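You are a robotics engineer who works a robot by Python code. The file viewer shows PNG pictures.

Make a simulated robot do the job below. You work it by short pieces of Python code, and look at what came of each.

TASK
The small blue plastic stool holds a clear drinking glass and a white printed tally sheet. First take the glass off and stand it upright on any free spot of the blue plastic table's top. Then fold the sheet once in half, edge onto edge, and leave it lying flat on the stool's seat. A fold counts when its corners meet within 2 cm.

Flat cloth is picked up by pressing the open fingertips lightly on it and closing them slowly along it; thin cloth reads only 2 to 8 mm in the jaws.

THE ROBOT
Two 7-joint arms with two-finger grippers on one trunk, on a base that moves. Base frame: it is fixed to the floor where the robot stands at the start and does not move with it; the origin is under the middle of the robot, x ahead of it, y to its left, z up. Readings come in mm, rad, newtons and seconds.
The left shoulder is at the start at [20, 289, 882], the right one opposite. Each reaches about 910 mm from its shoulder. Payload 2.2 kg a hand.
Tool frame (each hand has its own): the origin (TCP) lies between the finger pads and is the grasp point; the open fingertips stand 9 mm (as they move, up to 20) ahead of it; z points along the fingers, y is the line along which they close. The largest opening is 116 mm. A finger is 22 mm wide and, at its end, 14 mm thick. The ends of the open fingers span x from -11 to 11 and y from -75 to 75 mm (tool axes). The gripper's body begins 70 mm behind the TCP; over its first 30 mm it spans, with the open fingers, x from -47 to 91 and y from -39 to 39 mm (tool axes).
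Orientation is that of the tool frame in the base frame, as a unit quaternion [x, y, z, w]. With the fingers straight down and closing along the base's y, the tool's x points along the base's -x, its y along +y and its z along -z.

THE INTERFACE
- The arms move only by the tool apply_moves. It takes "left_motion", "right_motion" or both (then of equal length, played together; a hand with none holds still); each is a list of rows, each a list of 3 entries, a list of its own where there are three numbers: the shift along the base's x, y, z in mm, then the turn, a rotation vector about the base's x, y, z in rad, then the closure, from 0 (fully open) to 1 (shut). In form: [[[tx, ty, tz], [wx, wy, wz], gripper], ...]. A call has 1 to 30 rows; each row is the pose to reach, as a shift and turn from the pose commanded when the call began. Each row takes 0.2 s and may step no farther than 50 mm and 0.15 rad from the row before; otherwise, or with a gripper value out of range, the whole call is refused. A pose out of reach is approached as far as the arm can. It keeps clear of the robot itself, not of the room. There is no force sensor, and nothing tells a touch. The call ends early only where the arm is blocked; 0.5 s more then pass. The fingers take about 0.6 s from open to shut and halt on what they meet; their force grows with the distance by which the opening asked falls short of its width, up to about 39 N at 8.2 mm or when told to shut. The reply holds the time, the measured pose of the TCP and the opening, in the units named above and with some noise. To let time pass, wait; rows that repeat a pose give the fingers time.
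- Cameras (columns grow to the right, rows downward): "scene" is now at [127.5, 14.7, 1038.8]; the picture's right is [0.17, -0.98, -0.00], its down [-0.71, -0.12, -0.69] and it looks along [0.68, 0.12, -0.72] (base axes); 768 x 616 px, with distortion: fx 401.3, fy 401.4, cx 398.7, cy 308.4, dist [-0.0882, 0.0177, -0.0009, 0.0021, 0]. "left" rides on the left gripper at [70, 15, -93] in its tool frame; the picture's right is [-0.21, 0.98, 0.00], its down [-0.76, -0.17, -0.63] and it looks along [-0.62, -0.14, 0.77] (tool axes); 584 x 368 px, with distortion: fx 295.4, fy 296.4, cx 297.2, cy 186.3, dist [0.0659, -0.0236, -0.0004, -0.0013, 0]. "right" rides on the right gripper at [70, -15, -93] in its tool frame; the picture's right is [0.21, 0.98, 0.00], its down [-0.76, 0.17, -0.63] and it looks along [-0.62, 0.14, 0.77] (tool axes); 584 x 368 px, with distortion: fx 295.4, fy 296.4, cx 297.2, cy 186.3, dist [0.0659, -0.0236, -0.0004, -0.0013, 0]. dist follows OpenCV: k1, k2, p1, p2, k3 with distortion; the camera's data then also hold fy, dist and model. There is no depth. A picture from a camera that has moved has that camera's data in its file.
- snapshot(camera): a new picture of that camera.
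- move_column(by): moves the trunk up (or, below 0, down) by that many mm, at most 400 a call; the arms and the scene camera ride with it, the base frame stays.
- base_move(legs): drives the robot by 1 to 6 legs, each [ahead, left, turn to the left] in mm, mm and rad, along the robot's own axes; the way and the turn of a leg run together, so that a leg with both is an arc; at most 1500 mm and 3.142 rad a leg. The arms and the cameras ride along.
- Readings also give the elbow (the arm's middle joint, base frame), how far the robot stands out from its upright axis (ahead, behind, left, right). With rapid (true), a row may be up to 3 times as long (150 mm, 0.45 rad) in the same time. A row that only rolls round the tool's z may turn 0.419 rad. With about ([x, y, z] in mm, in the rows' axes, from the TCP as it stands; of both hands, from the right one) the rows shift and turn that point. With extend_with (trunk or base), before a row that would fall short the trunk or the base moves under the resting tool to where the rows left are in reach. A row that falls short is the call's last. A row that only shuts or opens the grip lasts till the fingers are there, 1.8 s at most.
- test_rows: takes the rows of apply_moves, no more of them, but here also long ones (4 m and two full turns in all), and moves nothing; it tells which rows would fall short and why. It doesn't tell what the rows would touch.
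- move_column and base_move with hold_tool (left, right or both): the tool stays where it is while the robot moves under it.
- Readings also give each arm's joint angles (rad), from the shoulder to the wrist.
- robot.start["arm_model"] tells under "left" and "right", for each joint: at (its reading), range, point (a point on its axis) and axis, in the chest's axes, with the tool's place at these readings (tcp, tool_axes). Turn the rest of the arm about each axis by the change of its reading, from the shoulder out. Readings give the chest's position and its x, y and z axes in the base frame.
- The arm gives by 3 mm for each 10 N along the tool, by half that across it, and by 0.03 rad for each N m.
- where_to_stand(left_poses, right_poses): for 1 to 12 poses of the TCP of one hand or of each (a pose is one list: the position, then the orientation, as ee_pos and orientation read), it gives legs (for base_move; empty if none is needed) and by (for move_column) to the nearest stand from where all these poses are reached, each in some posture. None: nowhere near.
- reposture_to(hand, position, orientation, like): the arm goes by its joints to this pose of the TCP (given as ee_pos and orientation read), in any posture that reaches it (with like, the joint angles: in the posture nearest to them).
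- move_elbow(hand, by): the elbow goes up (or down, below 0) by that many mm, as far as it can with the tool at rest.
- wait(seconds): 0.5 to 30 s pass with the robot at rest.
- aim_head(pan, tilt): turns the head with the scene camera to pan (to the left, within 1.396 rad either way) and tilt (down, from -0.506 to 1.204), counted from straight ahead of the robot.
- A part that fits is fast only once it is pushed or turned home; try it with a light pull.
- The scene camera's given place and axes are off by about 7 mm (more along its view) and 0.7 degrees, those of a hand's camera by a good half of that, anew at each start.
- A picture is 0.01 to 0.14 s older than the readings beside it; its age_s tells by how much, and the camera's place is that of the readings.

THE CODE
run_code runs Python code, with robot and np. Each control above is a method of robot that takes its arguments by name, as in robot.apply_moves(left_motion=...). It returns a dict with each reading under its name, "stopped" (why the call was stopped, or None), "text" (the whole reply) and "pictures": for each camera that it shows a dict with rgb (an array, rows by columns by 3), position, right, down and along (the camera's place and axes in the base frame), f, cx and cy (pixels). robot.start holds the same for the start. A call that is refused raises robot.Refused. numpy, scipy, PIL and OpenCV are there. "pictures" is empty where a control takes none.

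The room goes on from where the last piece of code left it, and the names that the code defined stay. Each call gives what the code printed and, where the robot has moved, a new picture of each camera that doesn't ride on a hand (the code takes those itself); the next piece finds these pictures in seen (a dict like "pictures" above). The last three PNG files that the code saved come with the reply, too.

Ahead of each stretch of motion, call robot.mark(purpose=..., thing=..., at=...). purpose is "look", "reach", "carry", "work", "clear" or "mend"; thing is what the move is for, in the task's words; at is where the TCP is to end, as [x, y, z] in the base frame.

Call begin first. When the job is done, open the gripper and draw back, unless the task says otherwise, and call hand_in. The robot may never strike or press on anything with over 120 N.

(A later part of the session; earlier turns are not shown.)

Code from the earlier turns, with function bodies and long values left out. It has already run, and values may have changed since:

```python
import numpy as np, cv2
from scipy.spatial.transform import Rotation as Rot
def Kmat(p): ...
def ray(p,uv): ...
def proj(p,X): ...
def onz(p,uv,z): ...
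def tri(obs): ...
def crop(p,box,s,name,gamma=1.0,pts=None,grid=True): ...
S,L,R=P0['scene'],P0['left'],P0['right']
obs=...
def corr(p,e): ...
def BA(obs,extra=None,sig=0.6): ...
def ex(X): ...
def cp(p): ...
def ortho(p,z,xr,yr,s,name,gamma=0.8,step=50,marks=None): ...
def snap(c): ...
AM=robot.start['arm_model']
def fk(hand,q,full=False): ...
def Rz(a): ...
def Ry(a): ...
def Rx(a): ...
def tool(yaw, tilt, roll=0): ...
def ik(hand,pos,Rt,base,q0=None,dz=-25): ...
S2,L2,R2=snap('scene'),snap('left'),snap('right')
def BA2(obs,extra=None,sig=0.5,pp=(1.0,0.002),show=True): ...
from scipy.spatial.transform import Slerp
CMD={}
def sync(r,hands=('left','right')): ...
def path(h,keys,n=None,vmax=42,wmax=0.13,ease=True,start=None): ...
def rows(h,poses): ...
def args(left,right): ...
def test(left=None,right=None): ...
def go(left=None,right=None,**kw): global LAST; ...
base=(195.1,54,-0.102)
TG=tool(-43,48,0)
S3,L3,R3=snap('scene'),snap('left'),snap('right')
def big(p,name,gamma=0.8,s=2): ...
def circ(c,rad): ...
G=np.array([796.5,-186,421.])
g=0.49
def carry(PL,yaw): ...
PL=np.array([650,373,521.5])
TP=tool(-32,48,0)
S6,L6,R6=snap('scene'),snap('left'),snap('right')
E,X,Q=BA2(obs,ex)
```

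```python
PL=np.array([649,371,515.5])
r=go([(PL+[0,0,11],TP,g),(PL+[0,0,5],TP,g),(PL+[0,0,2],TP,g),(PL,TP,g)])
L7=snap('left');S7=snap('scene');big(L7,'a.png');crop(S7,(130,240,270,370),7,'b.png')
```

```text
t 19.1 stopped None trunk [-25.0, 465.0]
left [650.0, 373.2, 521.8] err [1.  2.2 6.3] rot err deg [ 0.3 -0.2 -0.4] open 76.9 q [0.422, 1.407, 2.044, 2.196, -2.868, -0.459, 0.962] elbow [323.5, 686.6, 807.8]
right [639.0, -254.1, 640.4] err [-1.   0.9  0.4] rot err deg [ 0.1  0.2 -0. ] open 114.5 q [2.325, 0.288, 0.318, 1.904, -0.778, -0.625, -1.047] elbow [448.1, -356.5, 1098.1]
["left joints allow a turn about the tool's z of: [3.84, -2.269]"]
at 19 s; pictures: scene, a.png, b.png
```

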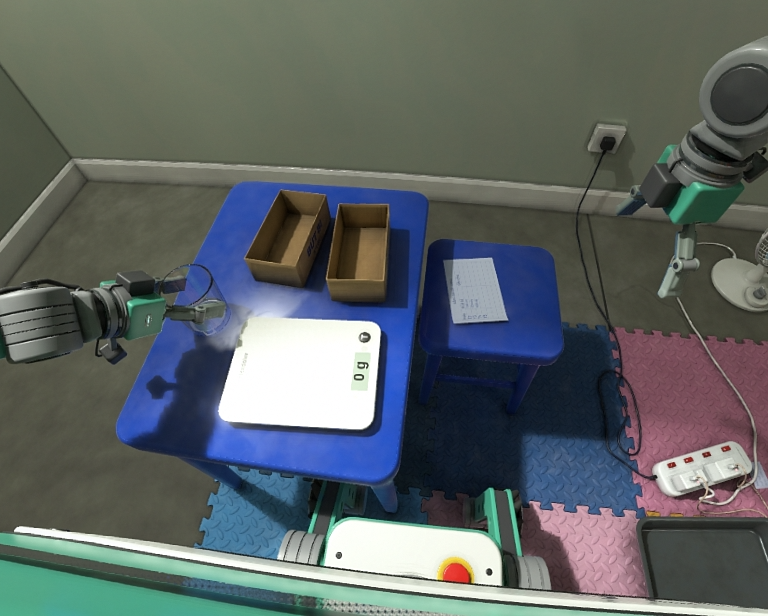

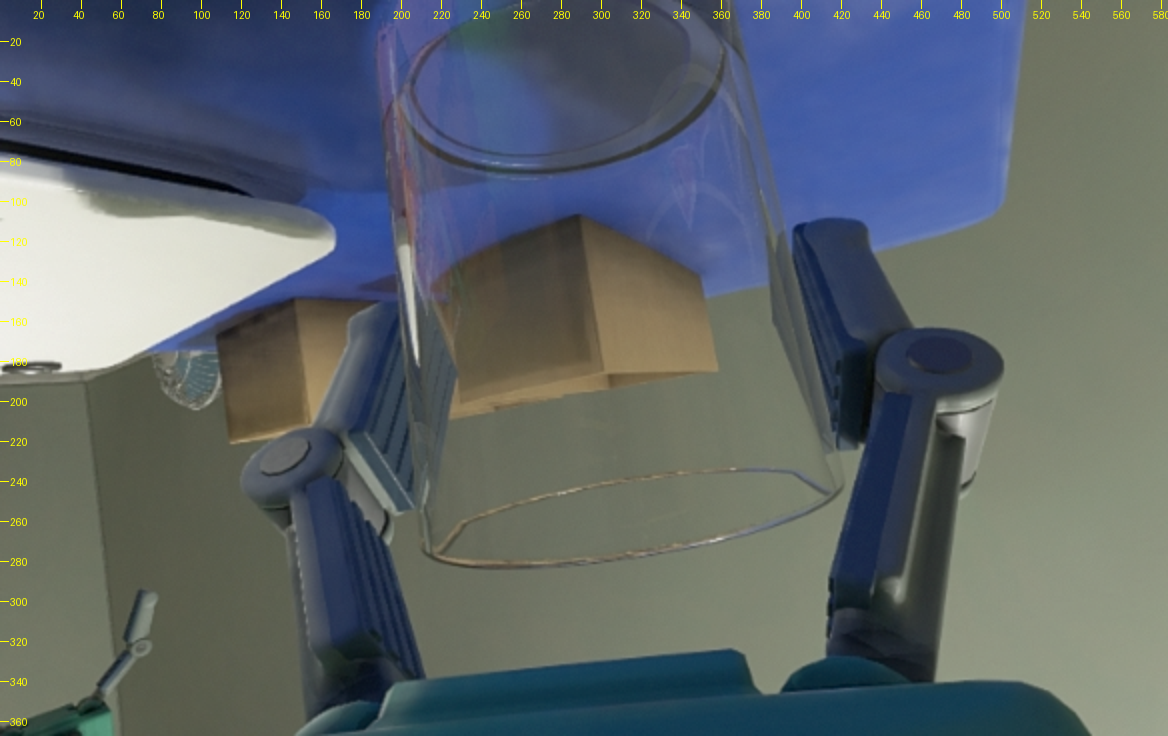

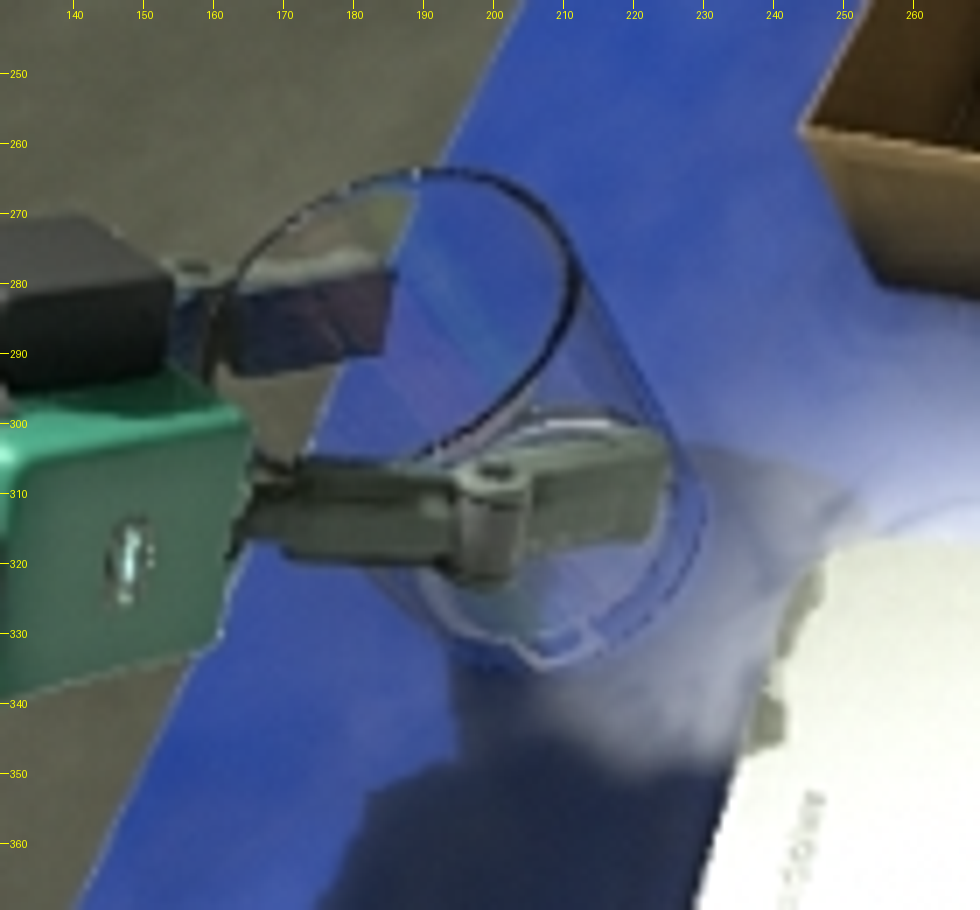

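```python
zp=TP[:,2]
P1=PL+[0,0,3]
robot.mark(purpose='clear',thing='clear drinking glass',at=(P1-100*zp).round().tolist())
pl=[(P1,TP,0.3),(P1,TP,0.0)]+path('left',[(P1-100*zp+[0,0,10],TP,0)],start=(P1,TP,0),n=4)
test(pl)
r=go(pl)
L8=snap('left');S8=snap('scene');R8=snap('right');big(L8,'a.png')
ortho(cp(S8),365,(580,930),(-300,50),3,'b.png')
ortho(cp(R8),365,(580,930),(-300,50),3,'c.png')
```

```text
left hand would fall short: row 4, 5, 6 (row 4: joint 5 at its end (1 is at the shoulder); short by 8.0 mm and 0.0 rad; another posture of the arm reaches the last pose; with extend_with the robot looks for a place from which the rows are in reach)
t 20.8 stopped None trunk [-25.0, 465.0]
left [620.2, 390.9, 552.6] err [ 34.2 -19.5 -42.8] rot err deg [-0.2  0.6 -0. ] open 114.3 q [0.154, 1.545, 2.295, 2.304, -2.904, -0.428, 1.054] elbow [303.5, 697.8, 852.9]
right [639.5, -254.0, 640.1] err [-0.5  1.   0.1] rot err deg [ 0.1  0.4 -0. ] open 114.5 q [2.32, 0.284, 0.316, 1.902, -0.782, -0.618, -1.045] elbow [449.6, -356.3, 1099.5]
['left hand out of reach, approached as far as the arm can: row 4 (row 4: joint 3, 5 at its end (1 is at the shoulder); short by 5.0 mm and 0.0 rad)', "left joints allow a turn about the tool's z of: [4.014, -1.92]"]
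at 21 s; pictures: scene, a.png, b.png, c.png
```

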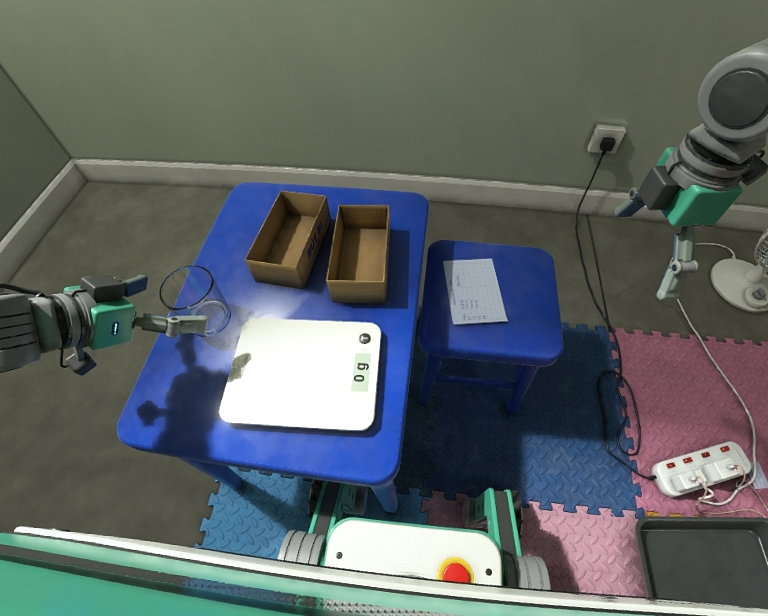

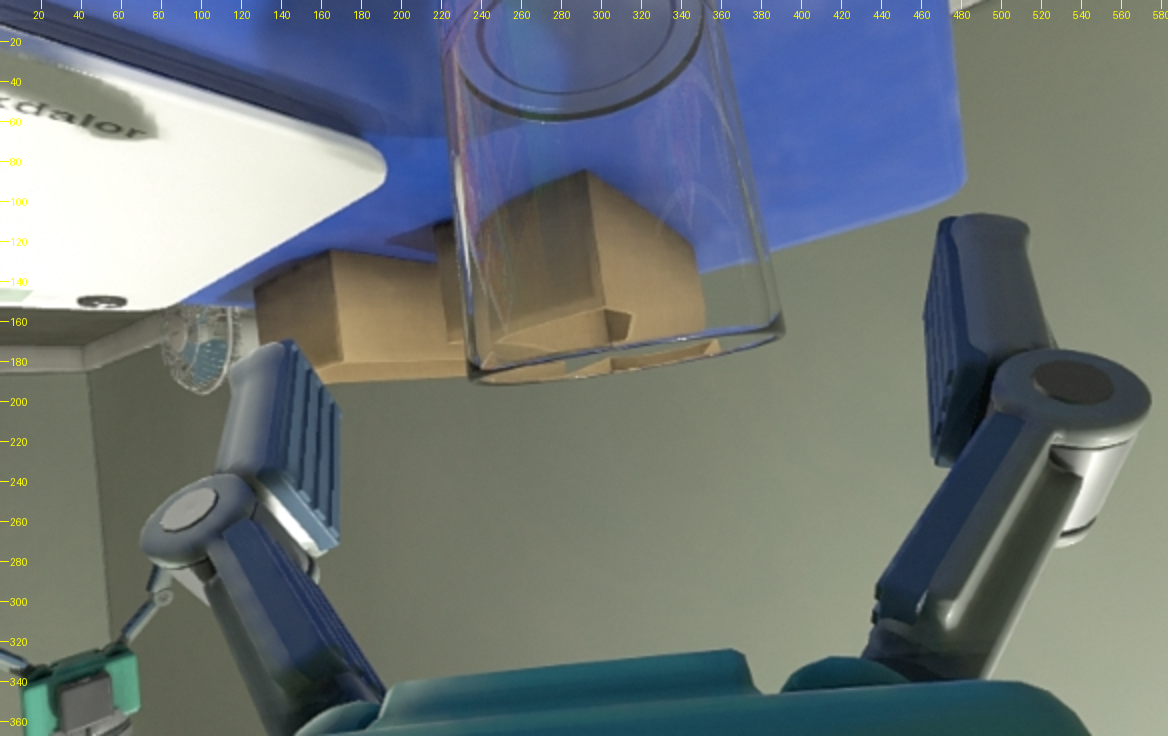

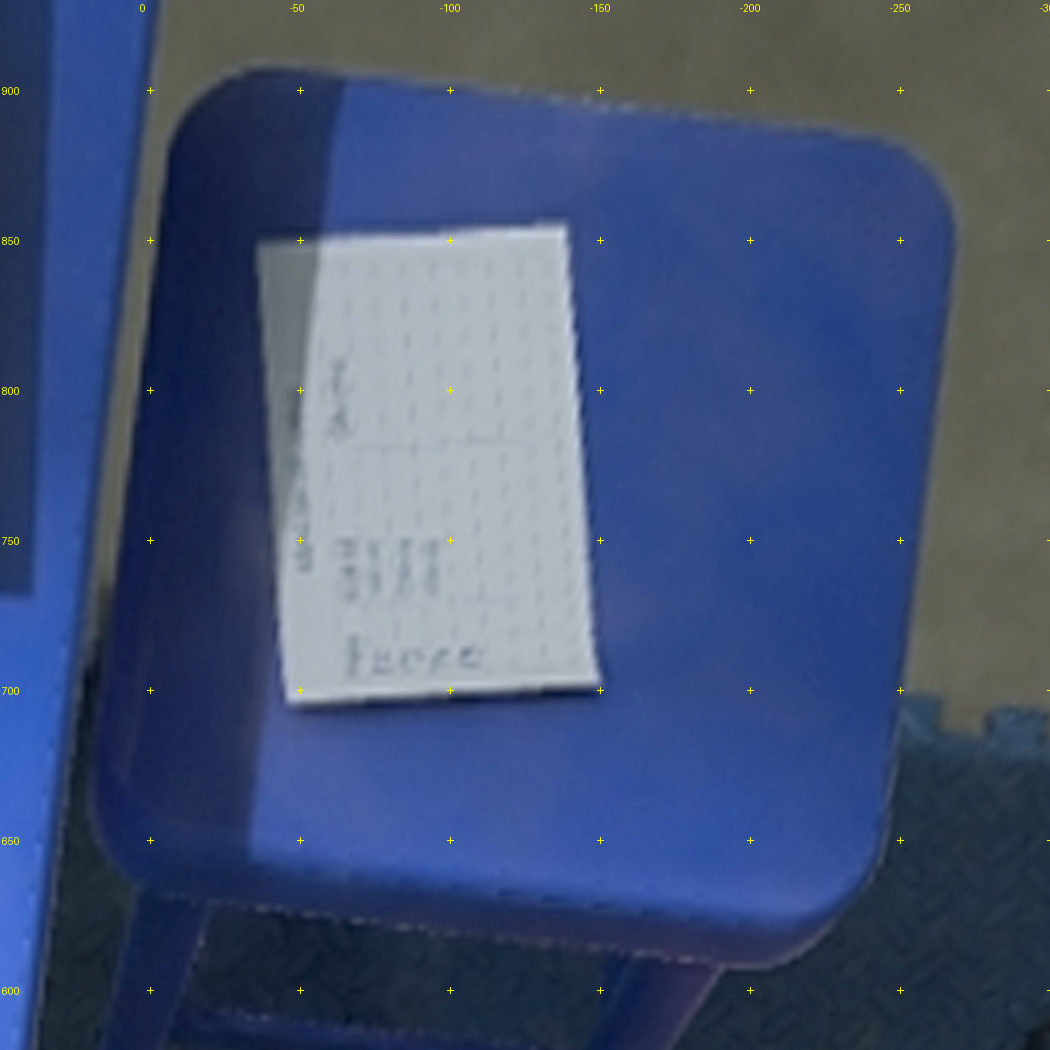

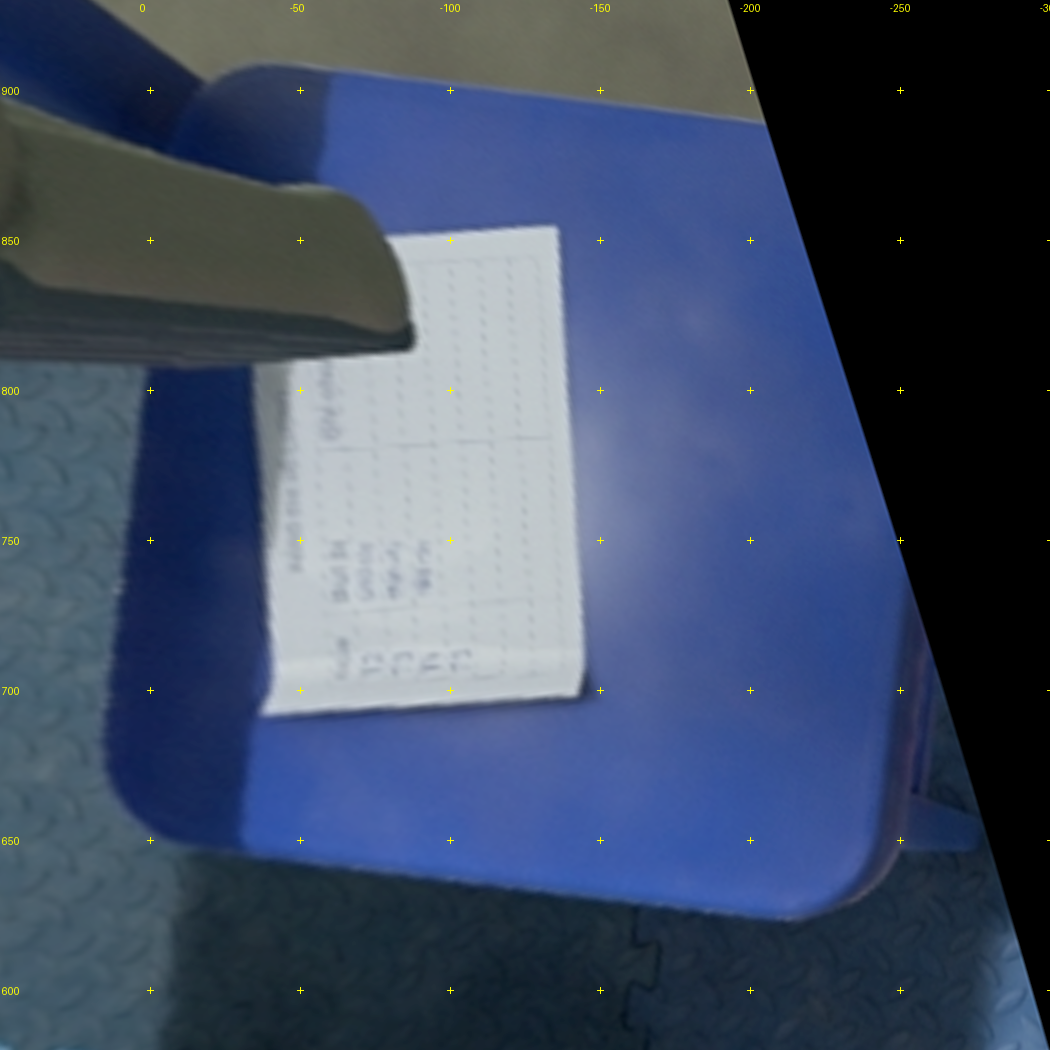

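```python
sync(r,('left',));CMD['left']=(CMD['left'][0],CMD['left'][1],0.)
print(r['chest position'],r['chest axes'])
YAW=3.5
def flipR(th,beta,yaw=YAW,side=-1):
    t,b=np.radians(th),np.radians(beta)
    z=np.array([np.cos(b)*np.cos(t),np.sin(b),-np.cos(b)*np.sin(t)]);y=side*np.array([np.sin(t),0,np.cos(t)])
    return Rz(np.radians(yaw))@np.stack([np.cross(y,z),y,z],1)
rng=np.random.default_rng(0)
def iks(h,pos,M,n=14):
    rg=np.array(AM[h]['range']);out=[]
    for i in range(n):
        q0=np.array([1.4,0,0.3,1.2,rng.uniform(-2.8,2.8),rng.choice([-1,1])*0.9,rng.uniform(-2.8,2.8)])
        q,e,el=ik(h,pos,M,base,q0)
        if e<1.5 and not any(np.abs(q-o[0]).max()<0.9 for o in out): out.append((q,el))
    return out
for side in(-1,1):
  print('side',side)
  for pos,th in[((612,-118,372),45),((680,-115,440),90),((745,-112,385),80)]:
    print(pos,th)
    for q,el in iks('left',pos,flipR(th,-22,side=side)): print('   ',q.round(2).tolist(),el)
```

```text
[194.4, 55.5, 890.8] [[0.9948, -0.102, -0.003], [0.102, 0.9948, -0.0017], [0.0032, 0.0014, 1.0]]
side -1
(612, -118, 372) 45
    [1.37, -0.38, 0.63, 1.43, -2.73, -1.06, -2.04] [543.  155.1 767.3]
    [1.37, -0.38, 0.63, 1.43, 0.41, 1.06, 1.1] [543.  155.1 767.3]
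(680, -115, 440) 90
    [1.64, -0.25, 0.68, 1.17, -0.81, -0.43, 2.72] [575.9 194.  857.1]
    [1.69, -0.33, 0.54, 1.17, 2.67, 0.36, -0.63] [564.9 171.7 873.3]
    [1.37, -0.06, 1.16, 1.17, 1.61, 0.75, -0.17] [586.7 255.1 775.7]
(745, -112, 385) 80
    [1.24, -0.14, 1.15, 0.86, 1.5, 0.67, -0.33] [564.5 226.1 731.5]
    [1.49, -0.38, 0.42, 0.86, -0.54, -0.34, 2.46] [553.9 159.4 802.9]
    [1.49, -0.38, 0.42, 0.86, 2.6, 0.34, -0.68] [553.9 159.4 802.9]
side 1
(612, -118, 372) 45
    [0.39, -0.05, 1.89, 1.43, -0.36, 1.09, 2.98] [383.8 276.6 527.1]
    [1.37, -0.38, 0.63, 1.43, -2.73, -1.06, 1.1] [543.  155.1 767.4]
    [1.28, -0.28, 0.77, 1.43, 0.33, 1.11, -2.19] [549.8 185.3 738.3]
    [0.48, -0.03, 1.79, 1.43, 2.84, -1.12, -0.06] [409.6 281.7 538.6]
(680, -115, 440) 90
    [1.48, -0.11, 0.98, 1.17, 1.82, 0.62, 2.94] [587.9 236.2 809.7]
    [1.56, -0.18, 0.82, 1.17, -1.1, -0.52, -0.28] [584.  216.5 835.2]
    [1.71, -0.37, 0.48, 1.17, 2.84, 0.35, 2.39] [559.1 161.7 878.9]
(745, -112, 385) 80
    [1.44, -0.3, 0.62, 0.86, 2.2, 0.41, 2.66] [562.6 180.8 788.7]
    [1.49, -0.38, 0.42, 0.86, -0.54, -0.34, -0.68] [553.9 159.4 802.8]
at 21 s; pictures: none, as the robot has not moved
```

```python
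def boxpts(x,y,z,st=10):
    g=[np.linspace(a,b,max(2,int(abs(b-a)/st)+1)) for a,b in(x,y,z)]
    P=np.stack(np.meshgrid(*g,indexing='ij'),-1).reshape(-1,3)
    m=np.zeros(len(P),bool)
    for i,(a,b) in enumerate((x,y,z)): m|=np.isclose(P[:,i],a)|np.isclose(P[:,i],b)
    return P[m]
sph=rng.normal(size=(250,3));sph/=np.linalg.norm(sph,axis=1)[:,None]
def tipz(w): return 20-11*(w/115)**2.5
def handpts(h,p,M,w,elbow=None):
    s=1 if h=='left' else -1
    parts={'body':boxpts((-47,47),(-39,39),(-135,-70)),'cam':boxpts((47,93),sorted((-5*s,35*s)),(-120,-70)),
     'fing':np.r_[boxpts((-11,11),(w/2,w/2+14),(tipz(w)-40,tipz(w)),6),boxpts((-11,11),(-w/2-14,-w/2),(tipz(w)-40,tipz(w)),6),boxpts((-12,12),(-w/2-24,-w/2),(tipz(w)-62,tipz(w)-36),8),boxpts((-12,12),(w/2,w/2+24),(tipz(w)-62,tipz(w)-36),8)],
     'wrist':np.r_[sph*62+[0,0,-208],sph*46+[0,0,-155]]}
    out={k:v@M.T+p for k,v in parts.items()}
    if elbow is not None:
        W=p-208*M[:,2];out['fore']=np.concatenate([sph[:80]*46+W+(elbow-W)*t for t in np.linspace(.15,1,10)])
    return out
def dbox(P,c,half,yaw):
    q=np.abs((P-c)@Rz(yaw))-half
    return (np.linalg.norm(np.maximum(q,0),axis=1)+np.minimum(q.max(1),0)).min()
OB={'table':(np.array([690,228,443]),np.array([275,210,20]),np.radians(-5.7)),'box1':(np.array([765,121,493]),np.array([86,46,30]),np.radians(-2)),'box2':(np.array([797,245,493]),np.array([86,46,31]),np.radians(-11)),'scale':(np.array([552,195,472]),np.array([88,113,10]),np.radians(-2)),'glass':(np.array([649,372,509]),np.array([40,40,46]),0),'seat':(np.array([766,-126,350]),np.array([131,131,15]),np.radians(-5.7))}
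def clear(h,p,M,w,elbow=None,n=3):
    H=handpts(h,np.array(p,float),M,w,elbow)
    return sorted([(round(dbox(P,*o)),k,nm) for k,P in H.items() for nm,o in OB.items()])[:n]
from scipy.spatial import cKDTree
def between(a,b):
    A=handpts('left',*a);B=handpts('right',*b)
    return sorted([(round(cKDTree(P).query(Qq)[0].min()),k,j) for k,P in A.items() for j,Qq in B.items()])[:3]
def pinpose(c,psi,t):
    M=tool(psi,t,0);return np.array(c,float)-M@np.array([11,0,20.]),M
for c,psi,t in[((838,-124,365.5),62,40),((753,-179,365.5),62,40),((772,-184,365.5),90,45)]:
    p,M=pinpose(c,psi,t);q,e,el=ik('right',p,M,base,r['right_joint angles']);print('R',c,p,round(e,1),q.round(2).tolist(),clear('right',p,M,0,el,4))
    for pos,th,b in[((690,-110,440),95,-25),((735,-108,410),90,-25),((762,-106,386),85,-25)]:
        print('    ',pos,between((np.array(pos,float),flipR(th,b),30),(p,M,0)))
q=np.array([1.37,-0.38,0.63,1.43,0.41,1.06,1.1])
for pos,th,b in[((560,-90,430),45,-25),((610,-115,378),45,-25),((635,-113,420),65,-25),((690,-110,440),95,-25),((735,-108,410),90,-25),((762,-106,386),85,-25)]:
    M=flipR(th,b);q,e,el=ik('left',pos,M,base,q);print('L',pos,round(e,1),q.round(2).tolist(),el,clear('left',pos,M,30,el,4))
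```

```text
R (838, -124, 365.5) [ 835.9 -127.9  387.9] 0.0 [1.3, 0.25, 0.97, 0.81, -0.35, -0.5, -1.38] [(0, 'fing', 'seat'), (17, 'cam', 'seat'), (46, 'body', 'seat'), (96, 'wrist', 'seat')]
     (690, -110, 440) [(45, 'cam', 'wrist'), (53, 'body', 'body'), (62, 'fing', 'body')]
     (735, -108, 410) [(20, 'body', 'body'), (25, 'cam', 'wrist'), (28, 'cam', 'body')]
     (762, -106, 386) [(3, 'body', 'body'), (12, 'cam', 'body'), (18, 'fing', 'fing')]
R (753, -179, 365.5) [ 750.9 -182.9  387.9] 0.0 [1.37, 0.54, 0.93, 1.29, -0.52, -0.29, -1.31] [(0, 'fing', 'seat'), (34, 'cam', 'seat'), (46, 'body', 'seat'), (97, 'wrist', 'seat')]
     (690, -110, 440) [(49, 'cam', 'body'), (50, 'fing', 'fing'), (61, 'fing', 'body')]
     (735, -108, 410) [(31, 'cam', 'body'), (37, 'fing', 'fing'), (54, 'body', 'body')]
     (762, -106, 386) [(19, 'cam', 'body'), (33, 'fing', 'fing'), (51, 'body', 'body')]
R (772, -184, 365.5) [ 772.  -190.4  387.4] 0.0 [1.25, 0.34, 0.98, 0.69, -0.22, -0.99, -1.97] [(0, 'fing', 'seat'), (35, 'cam', 'seat'), (40, 'body', 'seat'), (93, 'wrist', 'seat')]
     (690, -110, 440) [(72, 'fing', 'fing'), (85, 'cam', 'body'), (93, 'fing', 'body')]
     (735, -108, 410) [(46, 'fing', 'fing'), (61, 'cam', 'body'), (88, 'body', 'body')]
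     (762, -106, 386) [(45, 'fing', 'fing'), (47, 'cam', 'body'), (79, 'cam', 'fing')]
L (560, -90, 430) 0.0 [1.5, -0.33, 0.7, 1.77, 0.37, 1.24, 1.19] [561.2 170.1 811.6] [(39, 'body', 'table'), (52, 'wrist', 'table'), (69, 'wrist', 'scale'), (79, 'fing', 'seat')]
L (610, -115, 378) 0.0 [1.38, -0.35, 0.64, 1.48, 0.33, 1.05, 1.14] [549.7 164.6 771.3] [(8, 'fing', 'seat'), (28, 'wrist', 'table'), (50, 'body', 'table'), (53, 'fore', 'table')]
L (635, -113, 420) 0.0 [1.58, -0.24, 0.74, 1.52, 0.68, 0.65, 0.98] [576.9 197.7 837.8] [(28, 'fing', 'seat'), (58, 'body', 'table'), (70, 'wrist', 'table'), (94, 'wrist', 'scale')]
L (690, -110, 440) 0.0 [1.25, -0.0, 1.36, 1.11, 1.61, 0.85, -0.33] [580.1 273.  739.5] [(50, 'fing', 'seat'), (51, 'body', 'table'), (82, 'wrist', 'box1'), (85, 'body', 'box1')]
L (735, -108, 410) 0.0 [1.2, -0.07, 1.36, 0.88, 1.61, 0.81, -0.5] [567.8 248.3 722.5] [(23, 'fing', 'seat'), (35, 'body', 'table'), (58, 'wrist', 'table'), (62, 'wrist', 'box1')]
L (762, -106, 386) 0.0 [1.16, -0.13, 1.36, 0.72, 1.59, 0.75, -0.61] [555.7 228.2 709.3] [(-4, 'fing', 'seat'), (23, 'body', 'table'), (37, 'wrist', 'table'), (46, 'wrist', 'box1')]
at 21 s; pictures: none, as the robot has not moved
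```

```python
qs=np.array(r['left_joint angles']);qe=np.array([1.5,-0.33,0.7,1.77,0.37,1.24,1.19])
Rb=Rz(base[2]);ob=np.array([base[0],base[1],891.])
for t in np.linspace(0,1,9):
    P,M=fk('left',qs+(qe-qs)*t);M=Rb@M
    print(round(t,2),Rb@P+ob,M[:,2].round(2).tolist(),M[:,0].round(2).tolist())
W=np.array([562,-92,432.]);MW=flipR(45,-25)
print(np.degrees(Rot.from_matrix(MW@CMD['left'][1].T).magnitude()))
def Mj(t): return Rb@fk('left',qs+(qe-qs)*t)[1]
p0,M0,_=CMD['left']
keys=[(p0+[2,0,50],M0,0),((635,365,665),Mj(.1),0),((660,240,690),Mj(.35),.2),((650,70,660),Mj(.6),.5),((595,-65,560),Mj(.85),.6),(W,MW,.6)]
pl=path('left',keys,ease=False,wmax=0.145);print(len(pl))
test(pl[:30])
```

```text
0.0 [620.2 389.2 547.4] [0.63, -0.4, -0.67] [-0.57, 0.35, -0.74]
0.12 [593.1 270.4 528.1] [0.45, -0.71, -0.54] [-0.8, -0.06, -0.6]
0.25 [578.7 153.6 555.4] [0.34, -0.91, -0.26] [-0.93, -0.29, -0.22]
0.38 [572.   55.3 592.4] [0.3, -0.95, -0.02] [-0.93, -0.29, 0.22]
0.5 [562.9 -30.2 608.7] [0.31, -0.95, 0.05] [-0.79, -0.22, 0.57]
0.62 [ 543.  -102.4  590.6] [0.33, -0.94, -0.06] [-0.58, -0.25, 0.78]
0.75 [ 519.6 -144.2  540.9] [0.35, -0.89, -0.3] [-0.41, -0.44, 0.8]
0.88 [ 518.1 -138.5  481.6] [0.45, -0.7, -0.56] [-0.32, -0.71, 0.63]
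1.0 [558.2 -89.7 452.5] [0.66, -0.38, -0.65] [-0.24, -0.92, 0.3]
113.99664215135913
26
every row is in reach
at 21 s; pictures: scene
```

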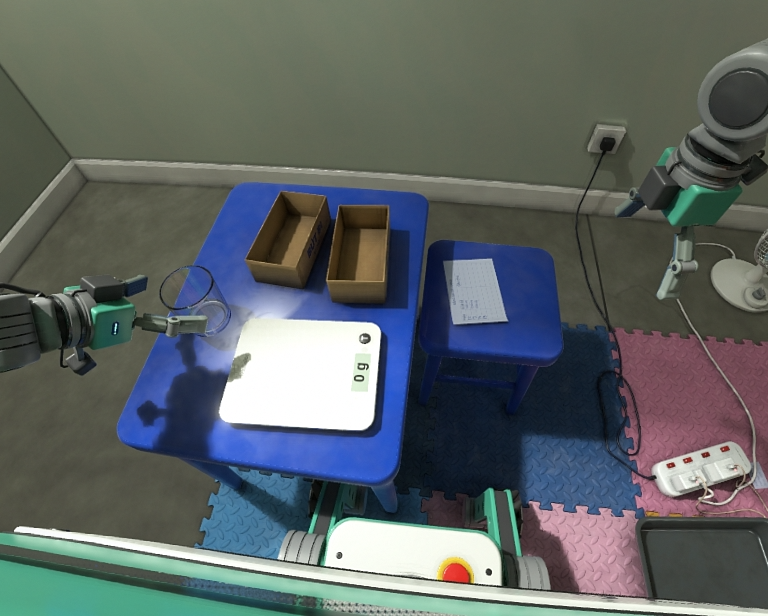

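```python
sl=Slerp([0,1],Rot.from_matrix([M0,MW]));Ms=lambda t:sl(t).as_matrix()
fold=[(np.array(p,float),flipR(th,-25),1) for p,th in[((610,-115,378),45),((635,-113,420),65),((665,-111,440),85),((690,-110,440),95),((735,-108,410),90),((762,-106,386),85)]]
kA=[(p0+[2,0,50],M0,0),((632,355,660),Ms(.08),0),((630,220,670),Ms(.35),.2),((610,50,630),Ms(.65),.5),((580,-65,530),Ms(.9),.6),(W,MW,.6)]
for nm,k in(('direct',kA),('joint',keys)):
    pl=path('left',k,ease=False,wmax=0.145,vmax=46);print(nm,len(pl));test(pl[-24:]+fold if len(pl)<=24 else pl[1::2]+[pl[-1]]+fold)
pA=path('left',kA);print(len(pA))
q=qs
for p,M,gg in pA:
    q,e,el=ik('left',p,M,base,q,dz=0);print(p,round(e,1),q.round(2).tolist(),clear('left',p,M,115*(1-gg),el,1))
```

```text
direct 17
left hand would fall short: row 5, 6, 7, 8, 9, 13, 14, 15, 16, 17, 18, 19 (row 5: joint 4 at its end (1 is at the shoulder); short by 33.0 mm and 0.122 rad; another posture of the arm reaches the last pose; with extend_with the robot looks for a place from which the rows are in reach)
joint 27
every row is in reach
19
[620.9 390.9 579.6] 0.0 [0.18, 1.62, 2.34, 2.35, -2.77, -0.43, 1.0] [(22, 'fing', 'glass')]
[622.8 390.3 608.9] 0.0 [0.19, 1.67, 2.39, 2.39, -2.65, -0.43, 0.98] [(44, 'fing', 'glass')]
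[628.9 373.7 644.5] 0.0 [0.23, 1.67, 2.49, 2.44, -2.46, -0.53, 0.95] [(72, 'fing', 'glass')]
[632.  348.5 661.2] 0.0 [0.28, 1.57, 2.54, 2.48, -2.38, -0.68, 0.98] [(81, 'fing', 'glass')]
[631.8 320.  665.2] 3.1 [0.44, 1.44, 2.44, 2.49, -2.38, -0.82, 1.09] [(79, 'fing', 'glass')]
[631.4 286.2 668.1] 9.1 [0.71, 1.33, 2.19, 2.49, -2.41, -0.92, 1.27] [(76, 'fing', 'glass')]
[630.7 248.8 669.7] 12.0 [0.93, 1.21, 1.98, 2.49, -2.47, -1.02, 1.51] [(81, 'fing', 'glass')]
[629.7 210.2 669.8] 10.5 [1.03, 1.07, 1.86, 2.49, -2.55, -1.14, 1.76] [(105, 'fing', 'glass')]
[626.7 168.6 665.1] 3.5 [1.01, 0.91, 1.85, 2.49, -2.66, -1.29, 1.98] [(115, 'fing', 'box1')]
[621.6 125.3 655.3] 0.0 [0.96, 0.75, 1.85, 2.46, -2.75, -1.41, 2.14] [(106, 'fing', 'box1')]
[615.4  83.1 642.3] 0.0 [0.9, 0.6, 1.84, 2.4, -2.84, -1.5, 2.28] [(98, 'fing', 'box1')]
[609.1  44.9 627.9] 0.0 [1.15, 0.5, 1.54, 2.32, -2.84, -1.47, 2.69] [(93, 'fing', 'box1')]
[601.6   7.7 606.9] 1.7 [1.26, 0.36, 1.39, 2.23, -2.84, -1.46, 2.98] [(99, 'fing', 'scale')]
[593.1 -26.6 579.4] 15.0 [1.12, 0.27, 1.49, 2.12, -2.84, -1.48, 2.98] [(84, 'fing', 'table')]
[584.8 -53.2 549.5] 29.9 [1.0, 0.21, 1.56, 2.01, -2.84, -1.46, 2.98] [(82, 'fing', 'table')]
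[577.8 -69.5 520.3] 43.2 [0.91, 0.17, 1.6, 1.92, -2.84, -1.42, 2.98] [(71, 'body', 'table')]
[571.7 -80.8 489.8] 53.8 [0.85, 0.15, 1.62, 1.84, -2.84, -1.35, 2.98] [(54, 'body', 'table')]
[566.4 -88.3 459.5] 63.0 [0.79, 0.14, 1.64, 1.77, -2.84, -1.28, 2.98] [(48, 'body', 'table')]
[562. -92. 432.] 70.4 [0.74, 0.13, 1.65, 1.7, -2.84, -1.21, 2.98] [(41, 'body', 'table')]
at 21 s; pictures: scene
```

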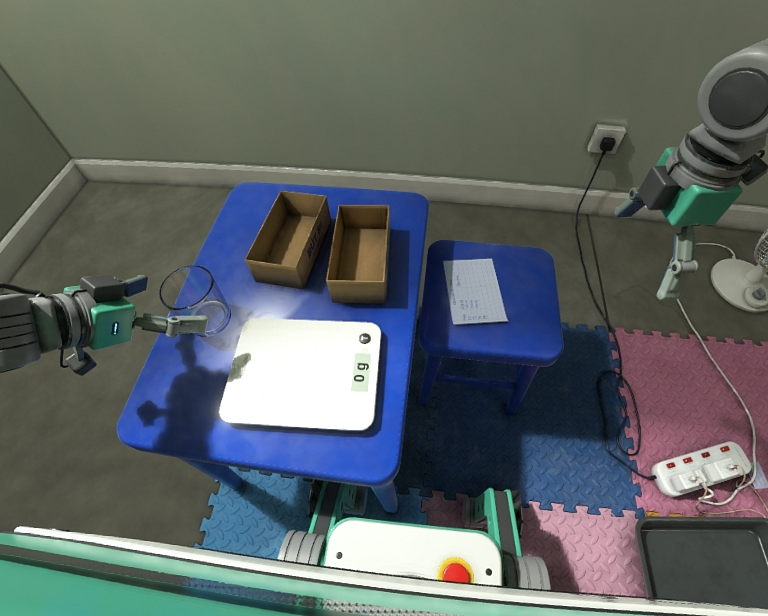

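```python
pl=path('left',keys,ease=True,wmax=0.14,vmax=46);print(len(pl))
C0=np.array([837,-122,365.5]);pR,MR=pinpose(C0,62,40)
pr=path('right',[((790,-190,480),tool(68,32,0),0.9),(pR+[0,0,12],MR,1)],n=min(len(pl),22))
q=qs;qr=np.array(r['right_joint angles'])
for i,(p,M,gg) in enumerate(pl):
    q,e,el=ik('left',p,M,base,q,dz=0);b=pr[min(i,len(pr)-1)]
    print(p,round(e,1),q.round(2).tolist(),clear('left',p,M,115*(1-gg),el,1),between((p,M,115*(1-gg)),(b[0],b[1],115*(1-b[2])))[0][0],clear('right',b[0],b[1],115*(1-b[2]),None,1))
if len(pl)<=30: test(pl,pr)
```

```text
30
[621.1 390.9 581. ] 0.0 [0.18, 1.62, 2.34, 2.36, -2.76, -0.43, 1.0] [(23, 'fing', 'glass')] 547 [(258, 'fing', 'seat')]
[622.3 390.9 604.2] 0.0 [0.19, 1.67, 2.38, 2.38, -2.66, -0.42, 0.97] [(40, 'fing', 'glass')] 541 [(249, 'fing', 'seat')]
[624.2 389.3 621. ] 0.0 [0.15, 1.72, 2.45, 2.37, -2.48, -0.34, 0.92] [(52, 'fing', 'glass')] 535 [(238, 'fing', 'seat')]
[626.7 385.1 636.5] 0.0 [0.09, 1.76, 2.55, 2.36, -2.26, -0.26, 0.82] [(59, 'fing', 'glass')] 529 [(226, 'fing', 'seat')]
[629.6 378.8 649.9] 0.0 [0.13, 1.76, 2.55, 2.33, -1.88, -0.23, 0.55] [(63, 'fing', 'glass')] 523 [(213, 'fing', 'seat')]
[632.8 371.  660.1] 0.0 [0.19, 1.73, 2.52, 2.31, -1.5, -0.24, 0.27] [(63, 'fing', 'glass')] 517 [(200, 'fing', 'seat')]
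[635.8 362.8 666.3] 0.0 [0.27, 1.69, 2.47, 2.27, -1.22, -0.28, 0.08] [(62, 'fing', 'glass')] 512 [(187, 'fing', 'seat')]
[639.1 353.5 671.1] 0.0 [0.32, 1.64, 2.45, 2.24, -1.01, -0.33, -0.02] [(61, 'fing', 'glass')] 507 [(174, 'fing', 'seat')]
[642.8 342.6 675.6] 0.0 [0.33, 1.59, 2.46, 2.2, -0.87, -0.38, -0.07] [(61, 'fing', 'glass')] 501 [(161, 'fing', 'seat')]
[646.8 330.  679.6] 0.0 [0.34, 1.54, 2.47, 2.17, -0.76, -0.42, -0.07] [(61, 'fing', 'glass')] 495 [(147, 'fing', 'seat')]
[650.7 315.7 683.1] 0.0 [0.34, 1.48, 2.48, 2.14, -0.68, -0.45, -0.05] [(63, 'fing', 'glass')] 487 [(134, 'fing', 'seat')]
[654.2 299.6 686. ] 0.0 [0.34, 1.41, 2.48, 2.12, -0.61, -0.47, -0.02] [(66, 'fing', 'glass')] 479 [(121, 'fing', 'seat')]
[657.2 281.7 688.2] 0.0 [0.34, 1.34, 2.49, 2.09, -0.55, -0.48, 0.01] [(68, 'fing', 'glass')] 469 [(108, 'fing', 'seat')]
[659.2 262.1 689.5] 0.0 [0.33, 1.26, 2.49, 2.08, -0.5, -0.48, 0.04] [(71, 'fing', 'glass')] 445 [(95, 'fing', 'seat')]
[660.  240.9 690. ] 0.0 [0.32, 1.18, 2.49, 2.07, -0.44, -0.46, 0.07] [(78, 'fing', 'glass')] 417 [(83, 'fing', 'seat')]
[659.6 215.  688.6] 0.0 [0.4, 1.15, 2.38, 2.09, -0.45, -0.39, 0.21] [(82, 'wrist', 'glass')] 389 [(70, 'fing', 'seat')]
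[658.3 182.7 684.6] 0.0 [0.51, 1.1, 2.24, 2.1, -0.47, -0.3, 0.34] [(77, 'wrist', 'glass')] 356 [(59, 'fing', 'seat')]
[656.3 146.9 678.4] 0.0 [0.61, 1.03, 2.11, 2.1, -0.45, -0.2, 0.45] [(70, 'wrist', 'glass')] 323 [(48, 'fing', 'seat')]
[653.7 110.5 670.5] 0.0 [0.68, 0.95, 2.0, 2.09, -0.42, -0.1, 0.53] [(64, 'wrist', 'glass')] 293 [(38, 'fing', 'seat')]
[650.6  75.8 661.7] 0.0 [0.71, 0.87, 1.93, 2.07, -0.37, -0.02, 0.58] [(70, 'wrist', 'glass')] 266 [(28, 'fing', 'seat')]
[644.1  41.2 648.8] 0.0 [0.89, 0.8, 1.72, 2.1, -0.25, 0.18, 0.56] [(96, 'body', 'box1')] 240 [(20, 'fing', 'seat')]
[631.1   3.5 627.7] 0.0 [1.0, 0.69, 1.57, 2.11, -0.12, 0.41, 0.51] [(98, 'body', 'box1')] 210 [(12, 'fing', 'seat')]
[615.8 -30.5 602.4] 0.0 [1.04, 0.57, 1.5, 2.09, -0.02, 0.6, 0.48] [(94, 'body', 'scale')] 180 [(12, 'fing', 'seat')]
[601.9 -55.5 576.2] 0.0 [1.06, 0.46, 1.45, 2.05, 0.06, 0.75, 0.47] [(91, 'body', 'scale')] 160 [(12, 'fing', 'seat')]
[592.  -68.4 551.6] 0.0 [1.05, 0.37, 1.42, 2.02, 0.1, 0.87, 0.46] [(77, 'body', 'table')] 153 [(12, 'fing', 'seat')]
[583.9 -77.  526.9] 0.0 [1.02, 0.3, 1.39, 1.97, 0.06, 1.01, 0.46] [(63, 'body', 'table')] 154 [(12, 'fing', 'seat')]
[576.9 -83.8 501.8] 0.0 [0.99, 0.23, 1.36, 1.92, 0.02, 1.12, 0.45] [(54, 'body', 'table')] 157 [(12, 'fing', 'seat')]
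[571.  -88.5 477.3] 0.0 [0.95, 0.16, 1.33, 1.85, -0.01, 1.21, 0.44] [(48, 'body', 'table')] 164 [(12, 'fing', 'seat')]
[566.  -91.2 453.8] 0.0 [0.92, 0.1, 1.29, 1.78, -0.03, 1.28, 0.44] [(43, 'body', 'table')] 174 [(12, 'fing', 'seat')]
[562. -92. 432.] 0.0 [0.89, 0.06, 1.27, 1.71, -0.05, 1.33, 0.44] [(41, 'body', 'table')] 179 [(12, 'fing', 'seat')]
every row is in reach
at 21 s; pictures: scene
```

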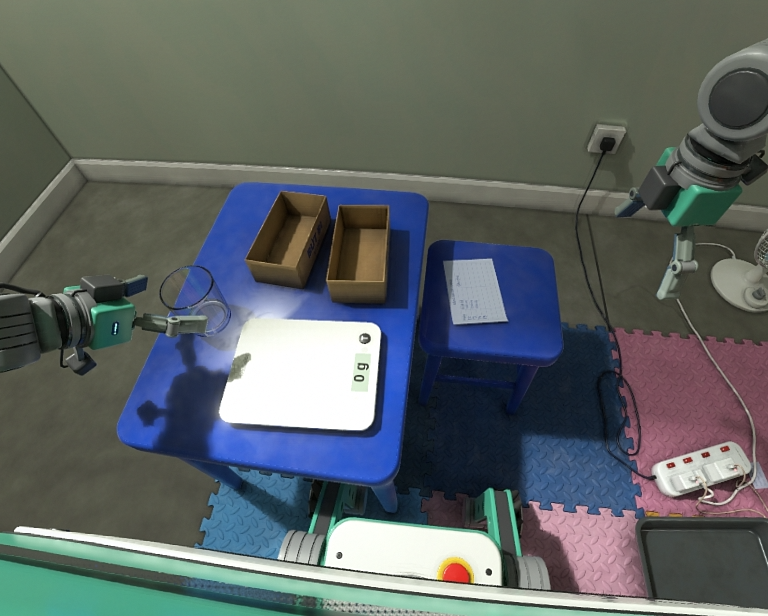

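```python
robot.mark(purpose='reach',thing='white printed tally sheet',at=pR.round().tolist())
r=go(pl,pr)
S9,L9,R9=snap('scene'),snap('left'),snap('right')
big(L9,'a.png');big(R9,'b.png');crop(S9,(400,200,620,400),5,'c.png',0.8)
```

```text
t 27.7 stopped None trunk [-25.0, 465.0]
left [562.0, -94.5, 432.0] err [ 0.  -2.5 -0. ] rot err deg [ 0.5  0.4 -0.2] open 44.6 q [0.766, 0.079, 1.386, 1.691, -0.131, 1.312, 0.302] elbow [490.6, 311.9, 613.0]
right [834.0, -125.3, 399.0] err [-0.9  0.6 -0.9] rot err deg [0.4 0.1 0.1] open 0.0 q [1.25, 0.23, 1.002, 0.752, -0.361, -0.511, -1.414] elbow [510.3, -325.6, 754.5]
["left joints allow a turn about the tool's z of: [2.618, -3.142]", "right joints allow a turn about the tool's z of: [5.061, -1.745]"]
at 28 s; pictures: scene, a.png, b.png, c.png
```

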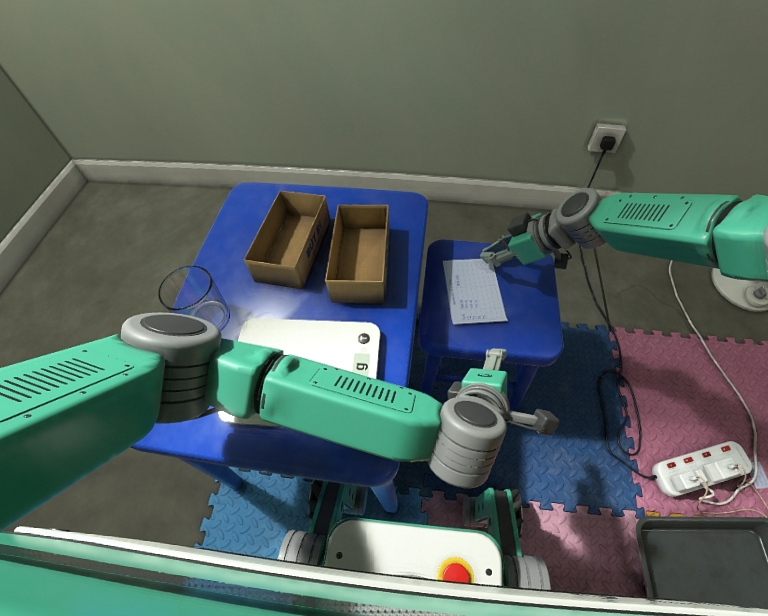

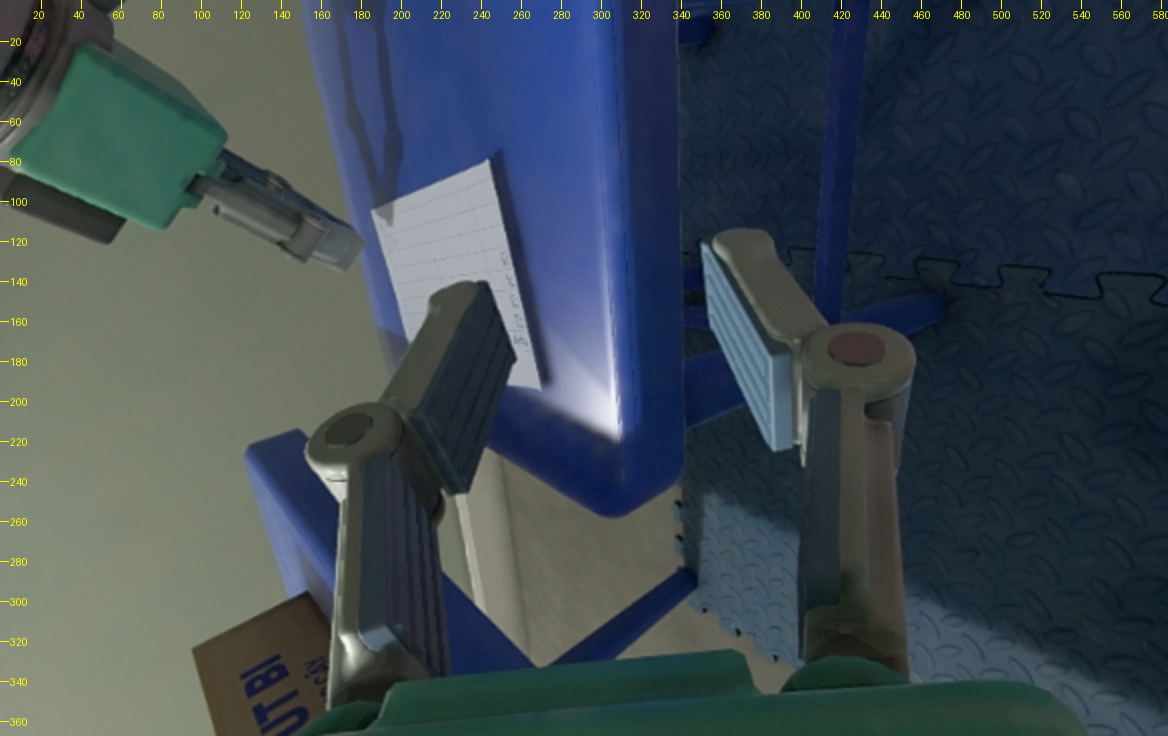

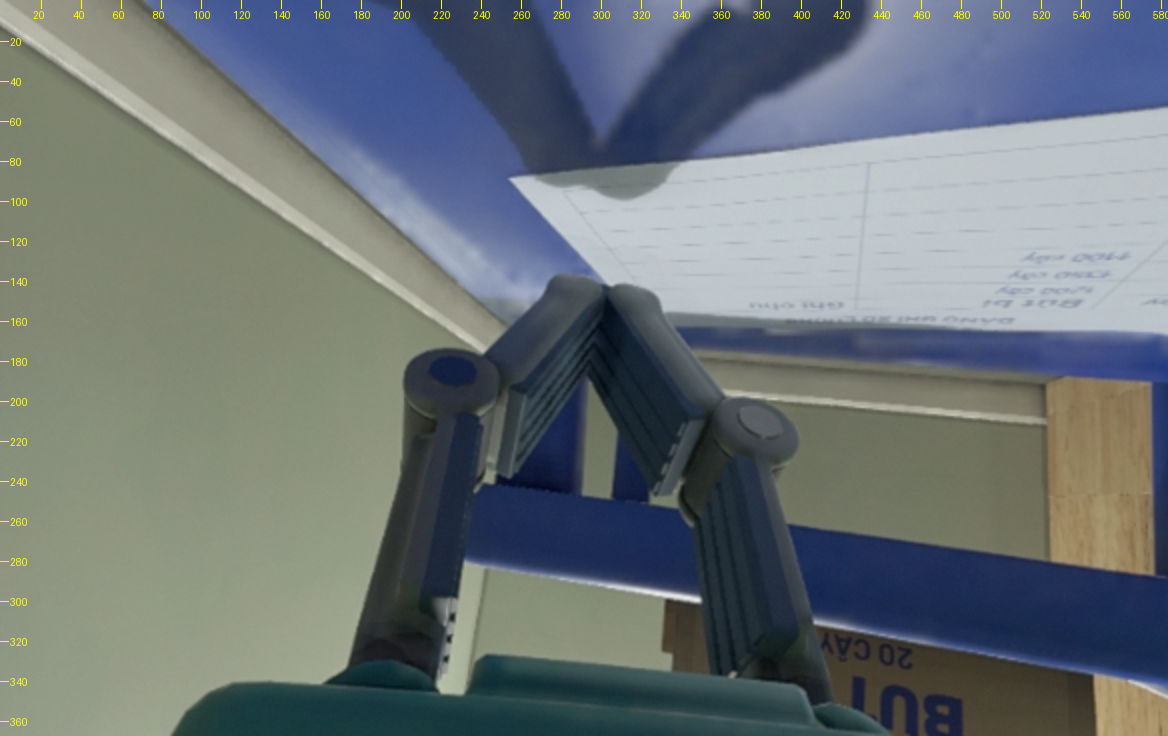

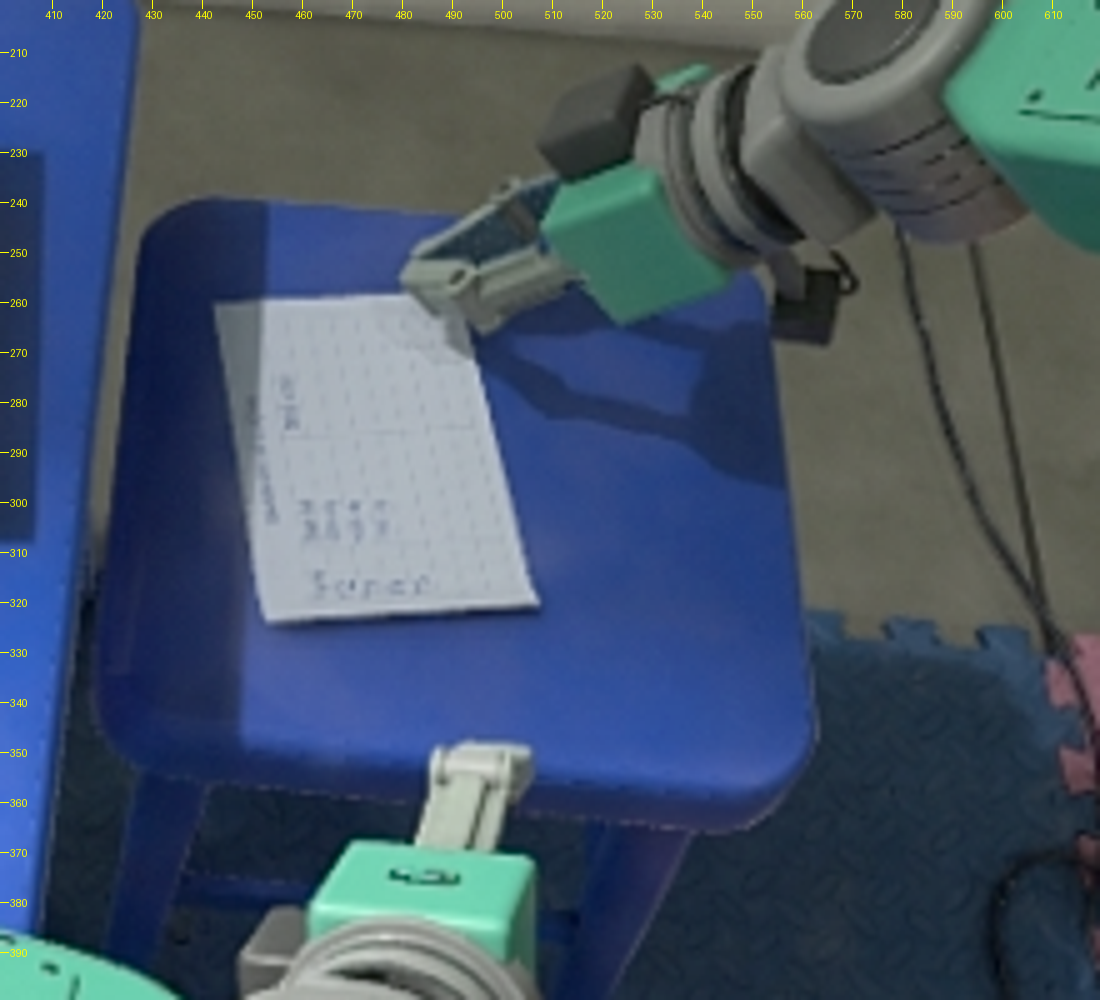

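```python
crop(R9,(240,60,380,180),8,'a.png',0.8)
crop(L9,(140,60,290,210),7,'b.png',0.8)
crop(R9,(400,40,584,190),6,'c.png',0.8)
```

```text
at 28 s; pictures: a.png, b.png, c.png
```

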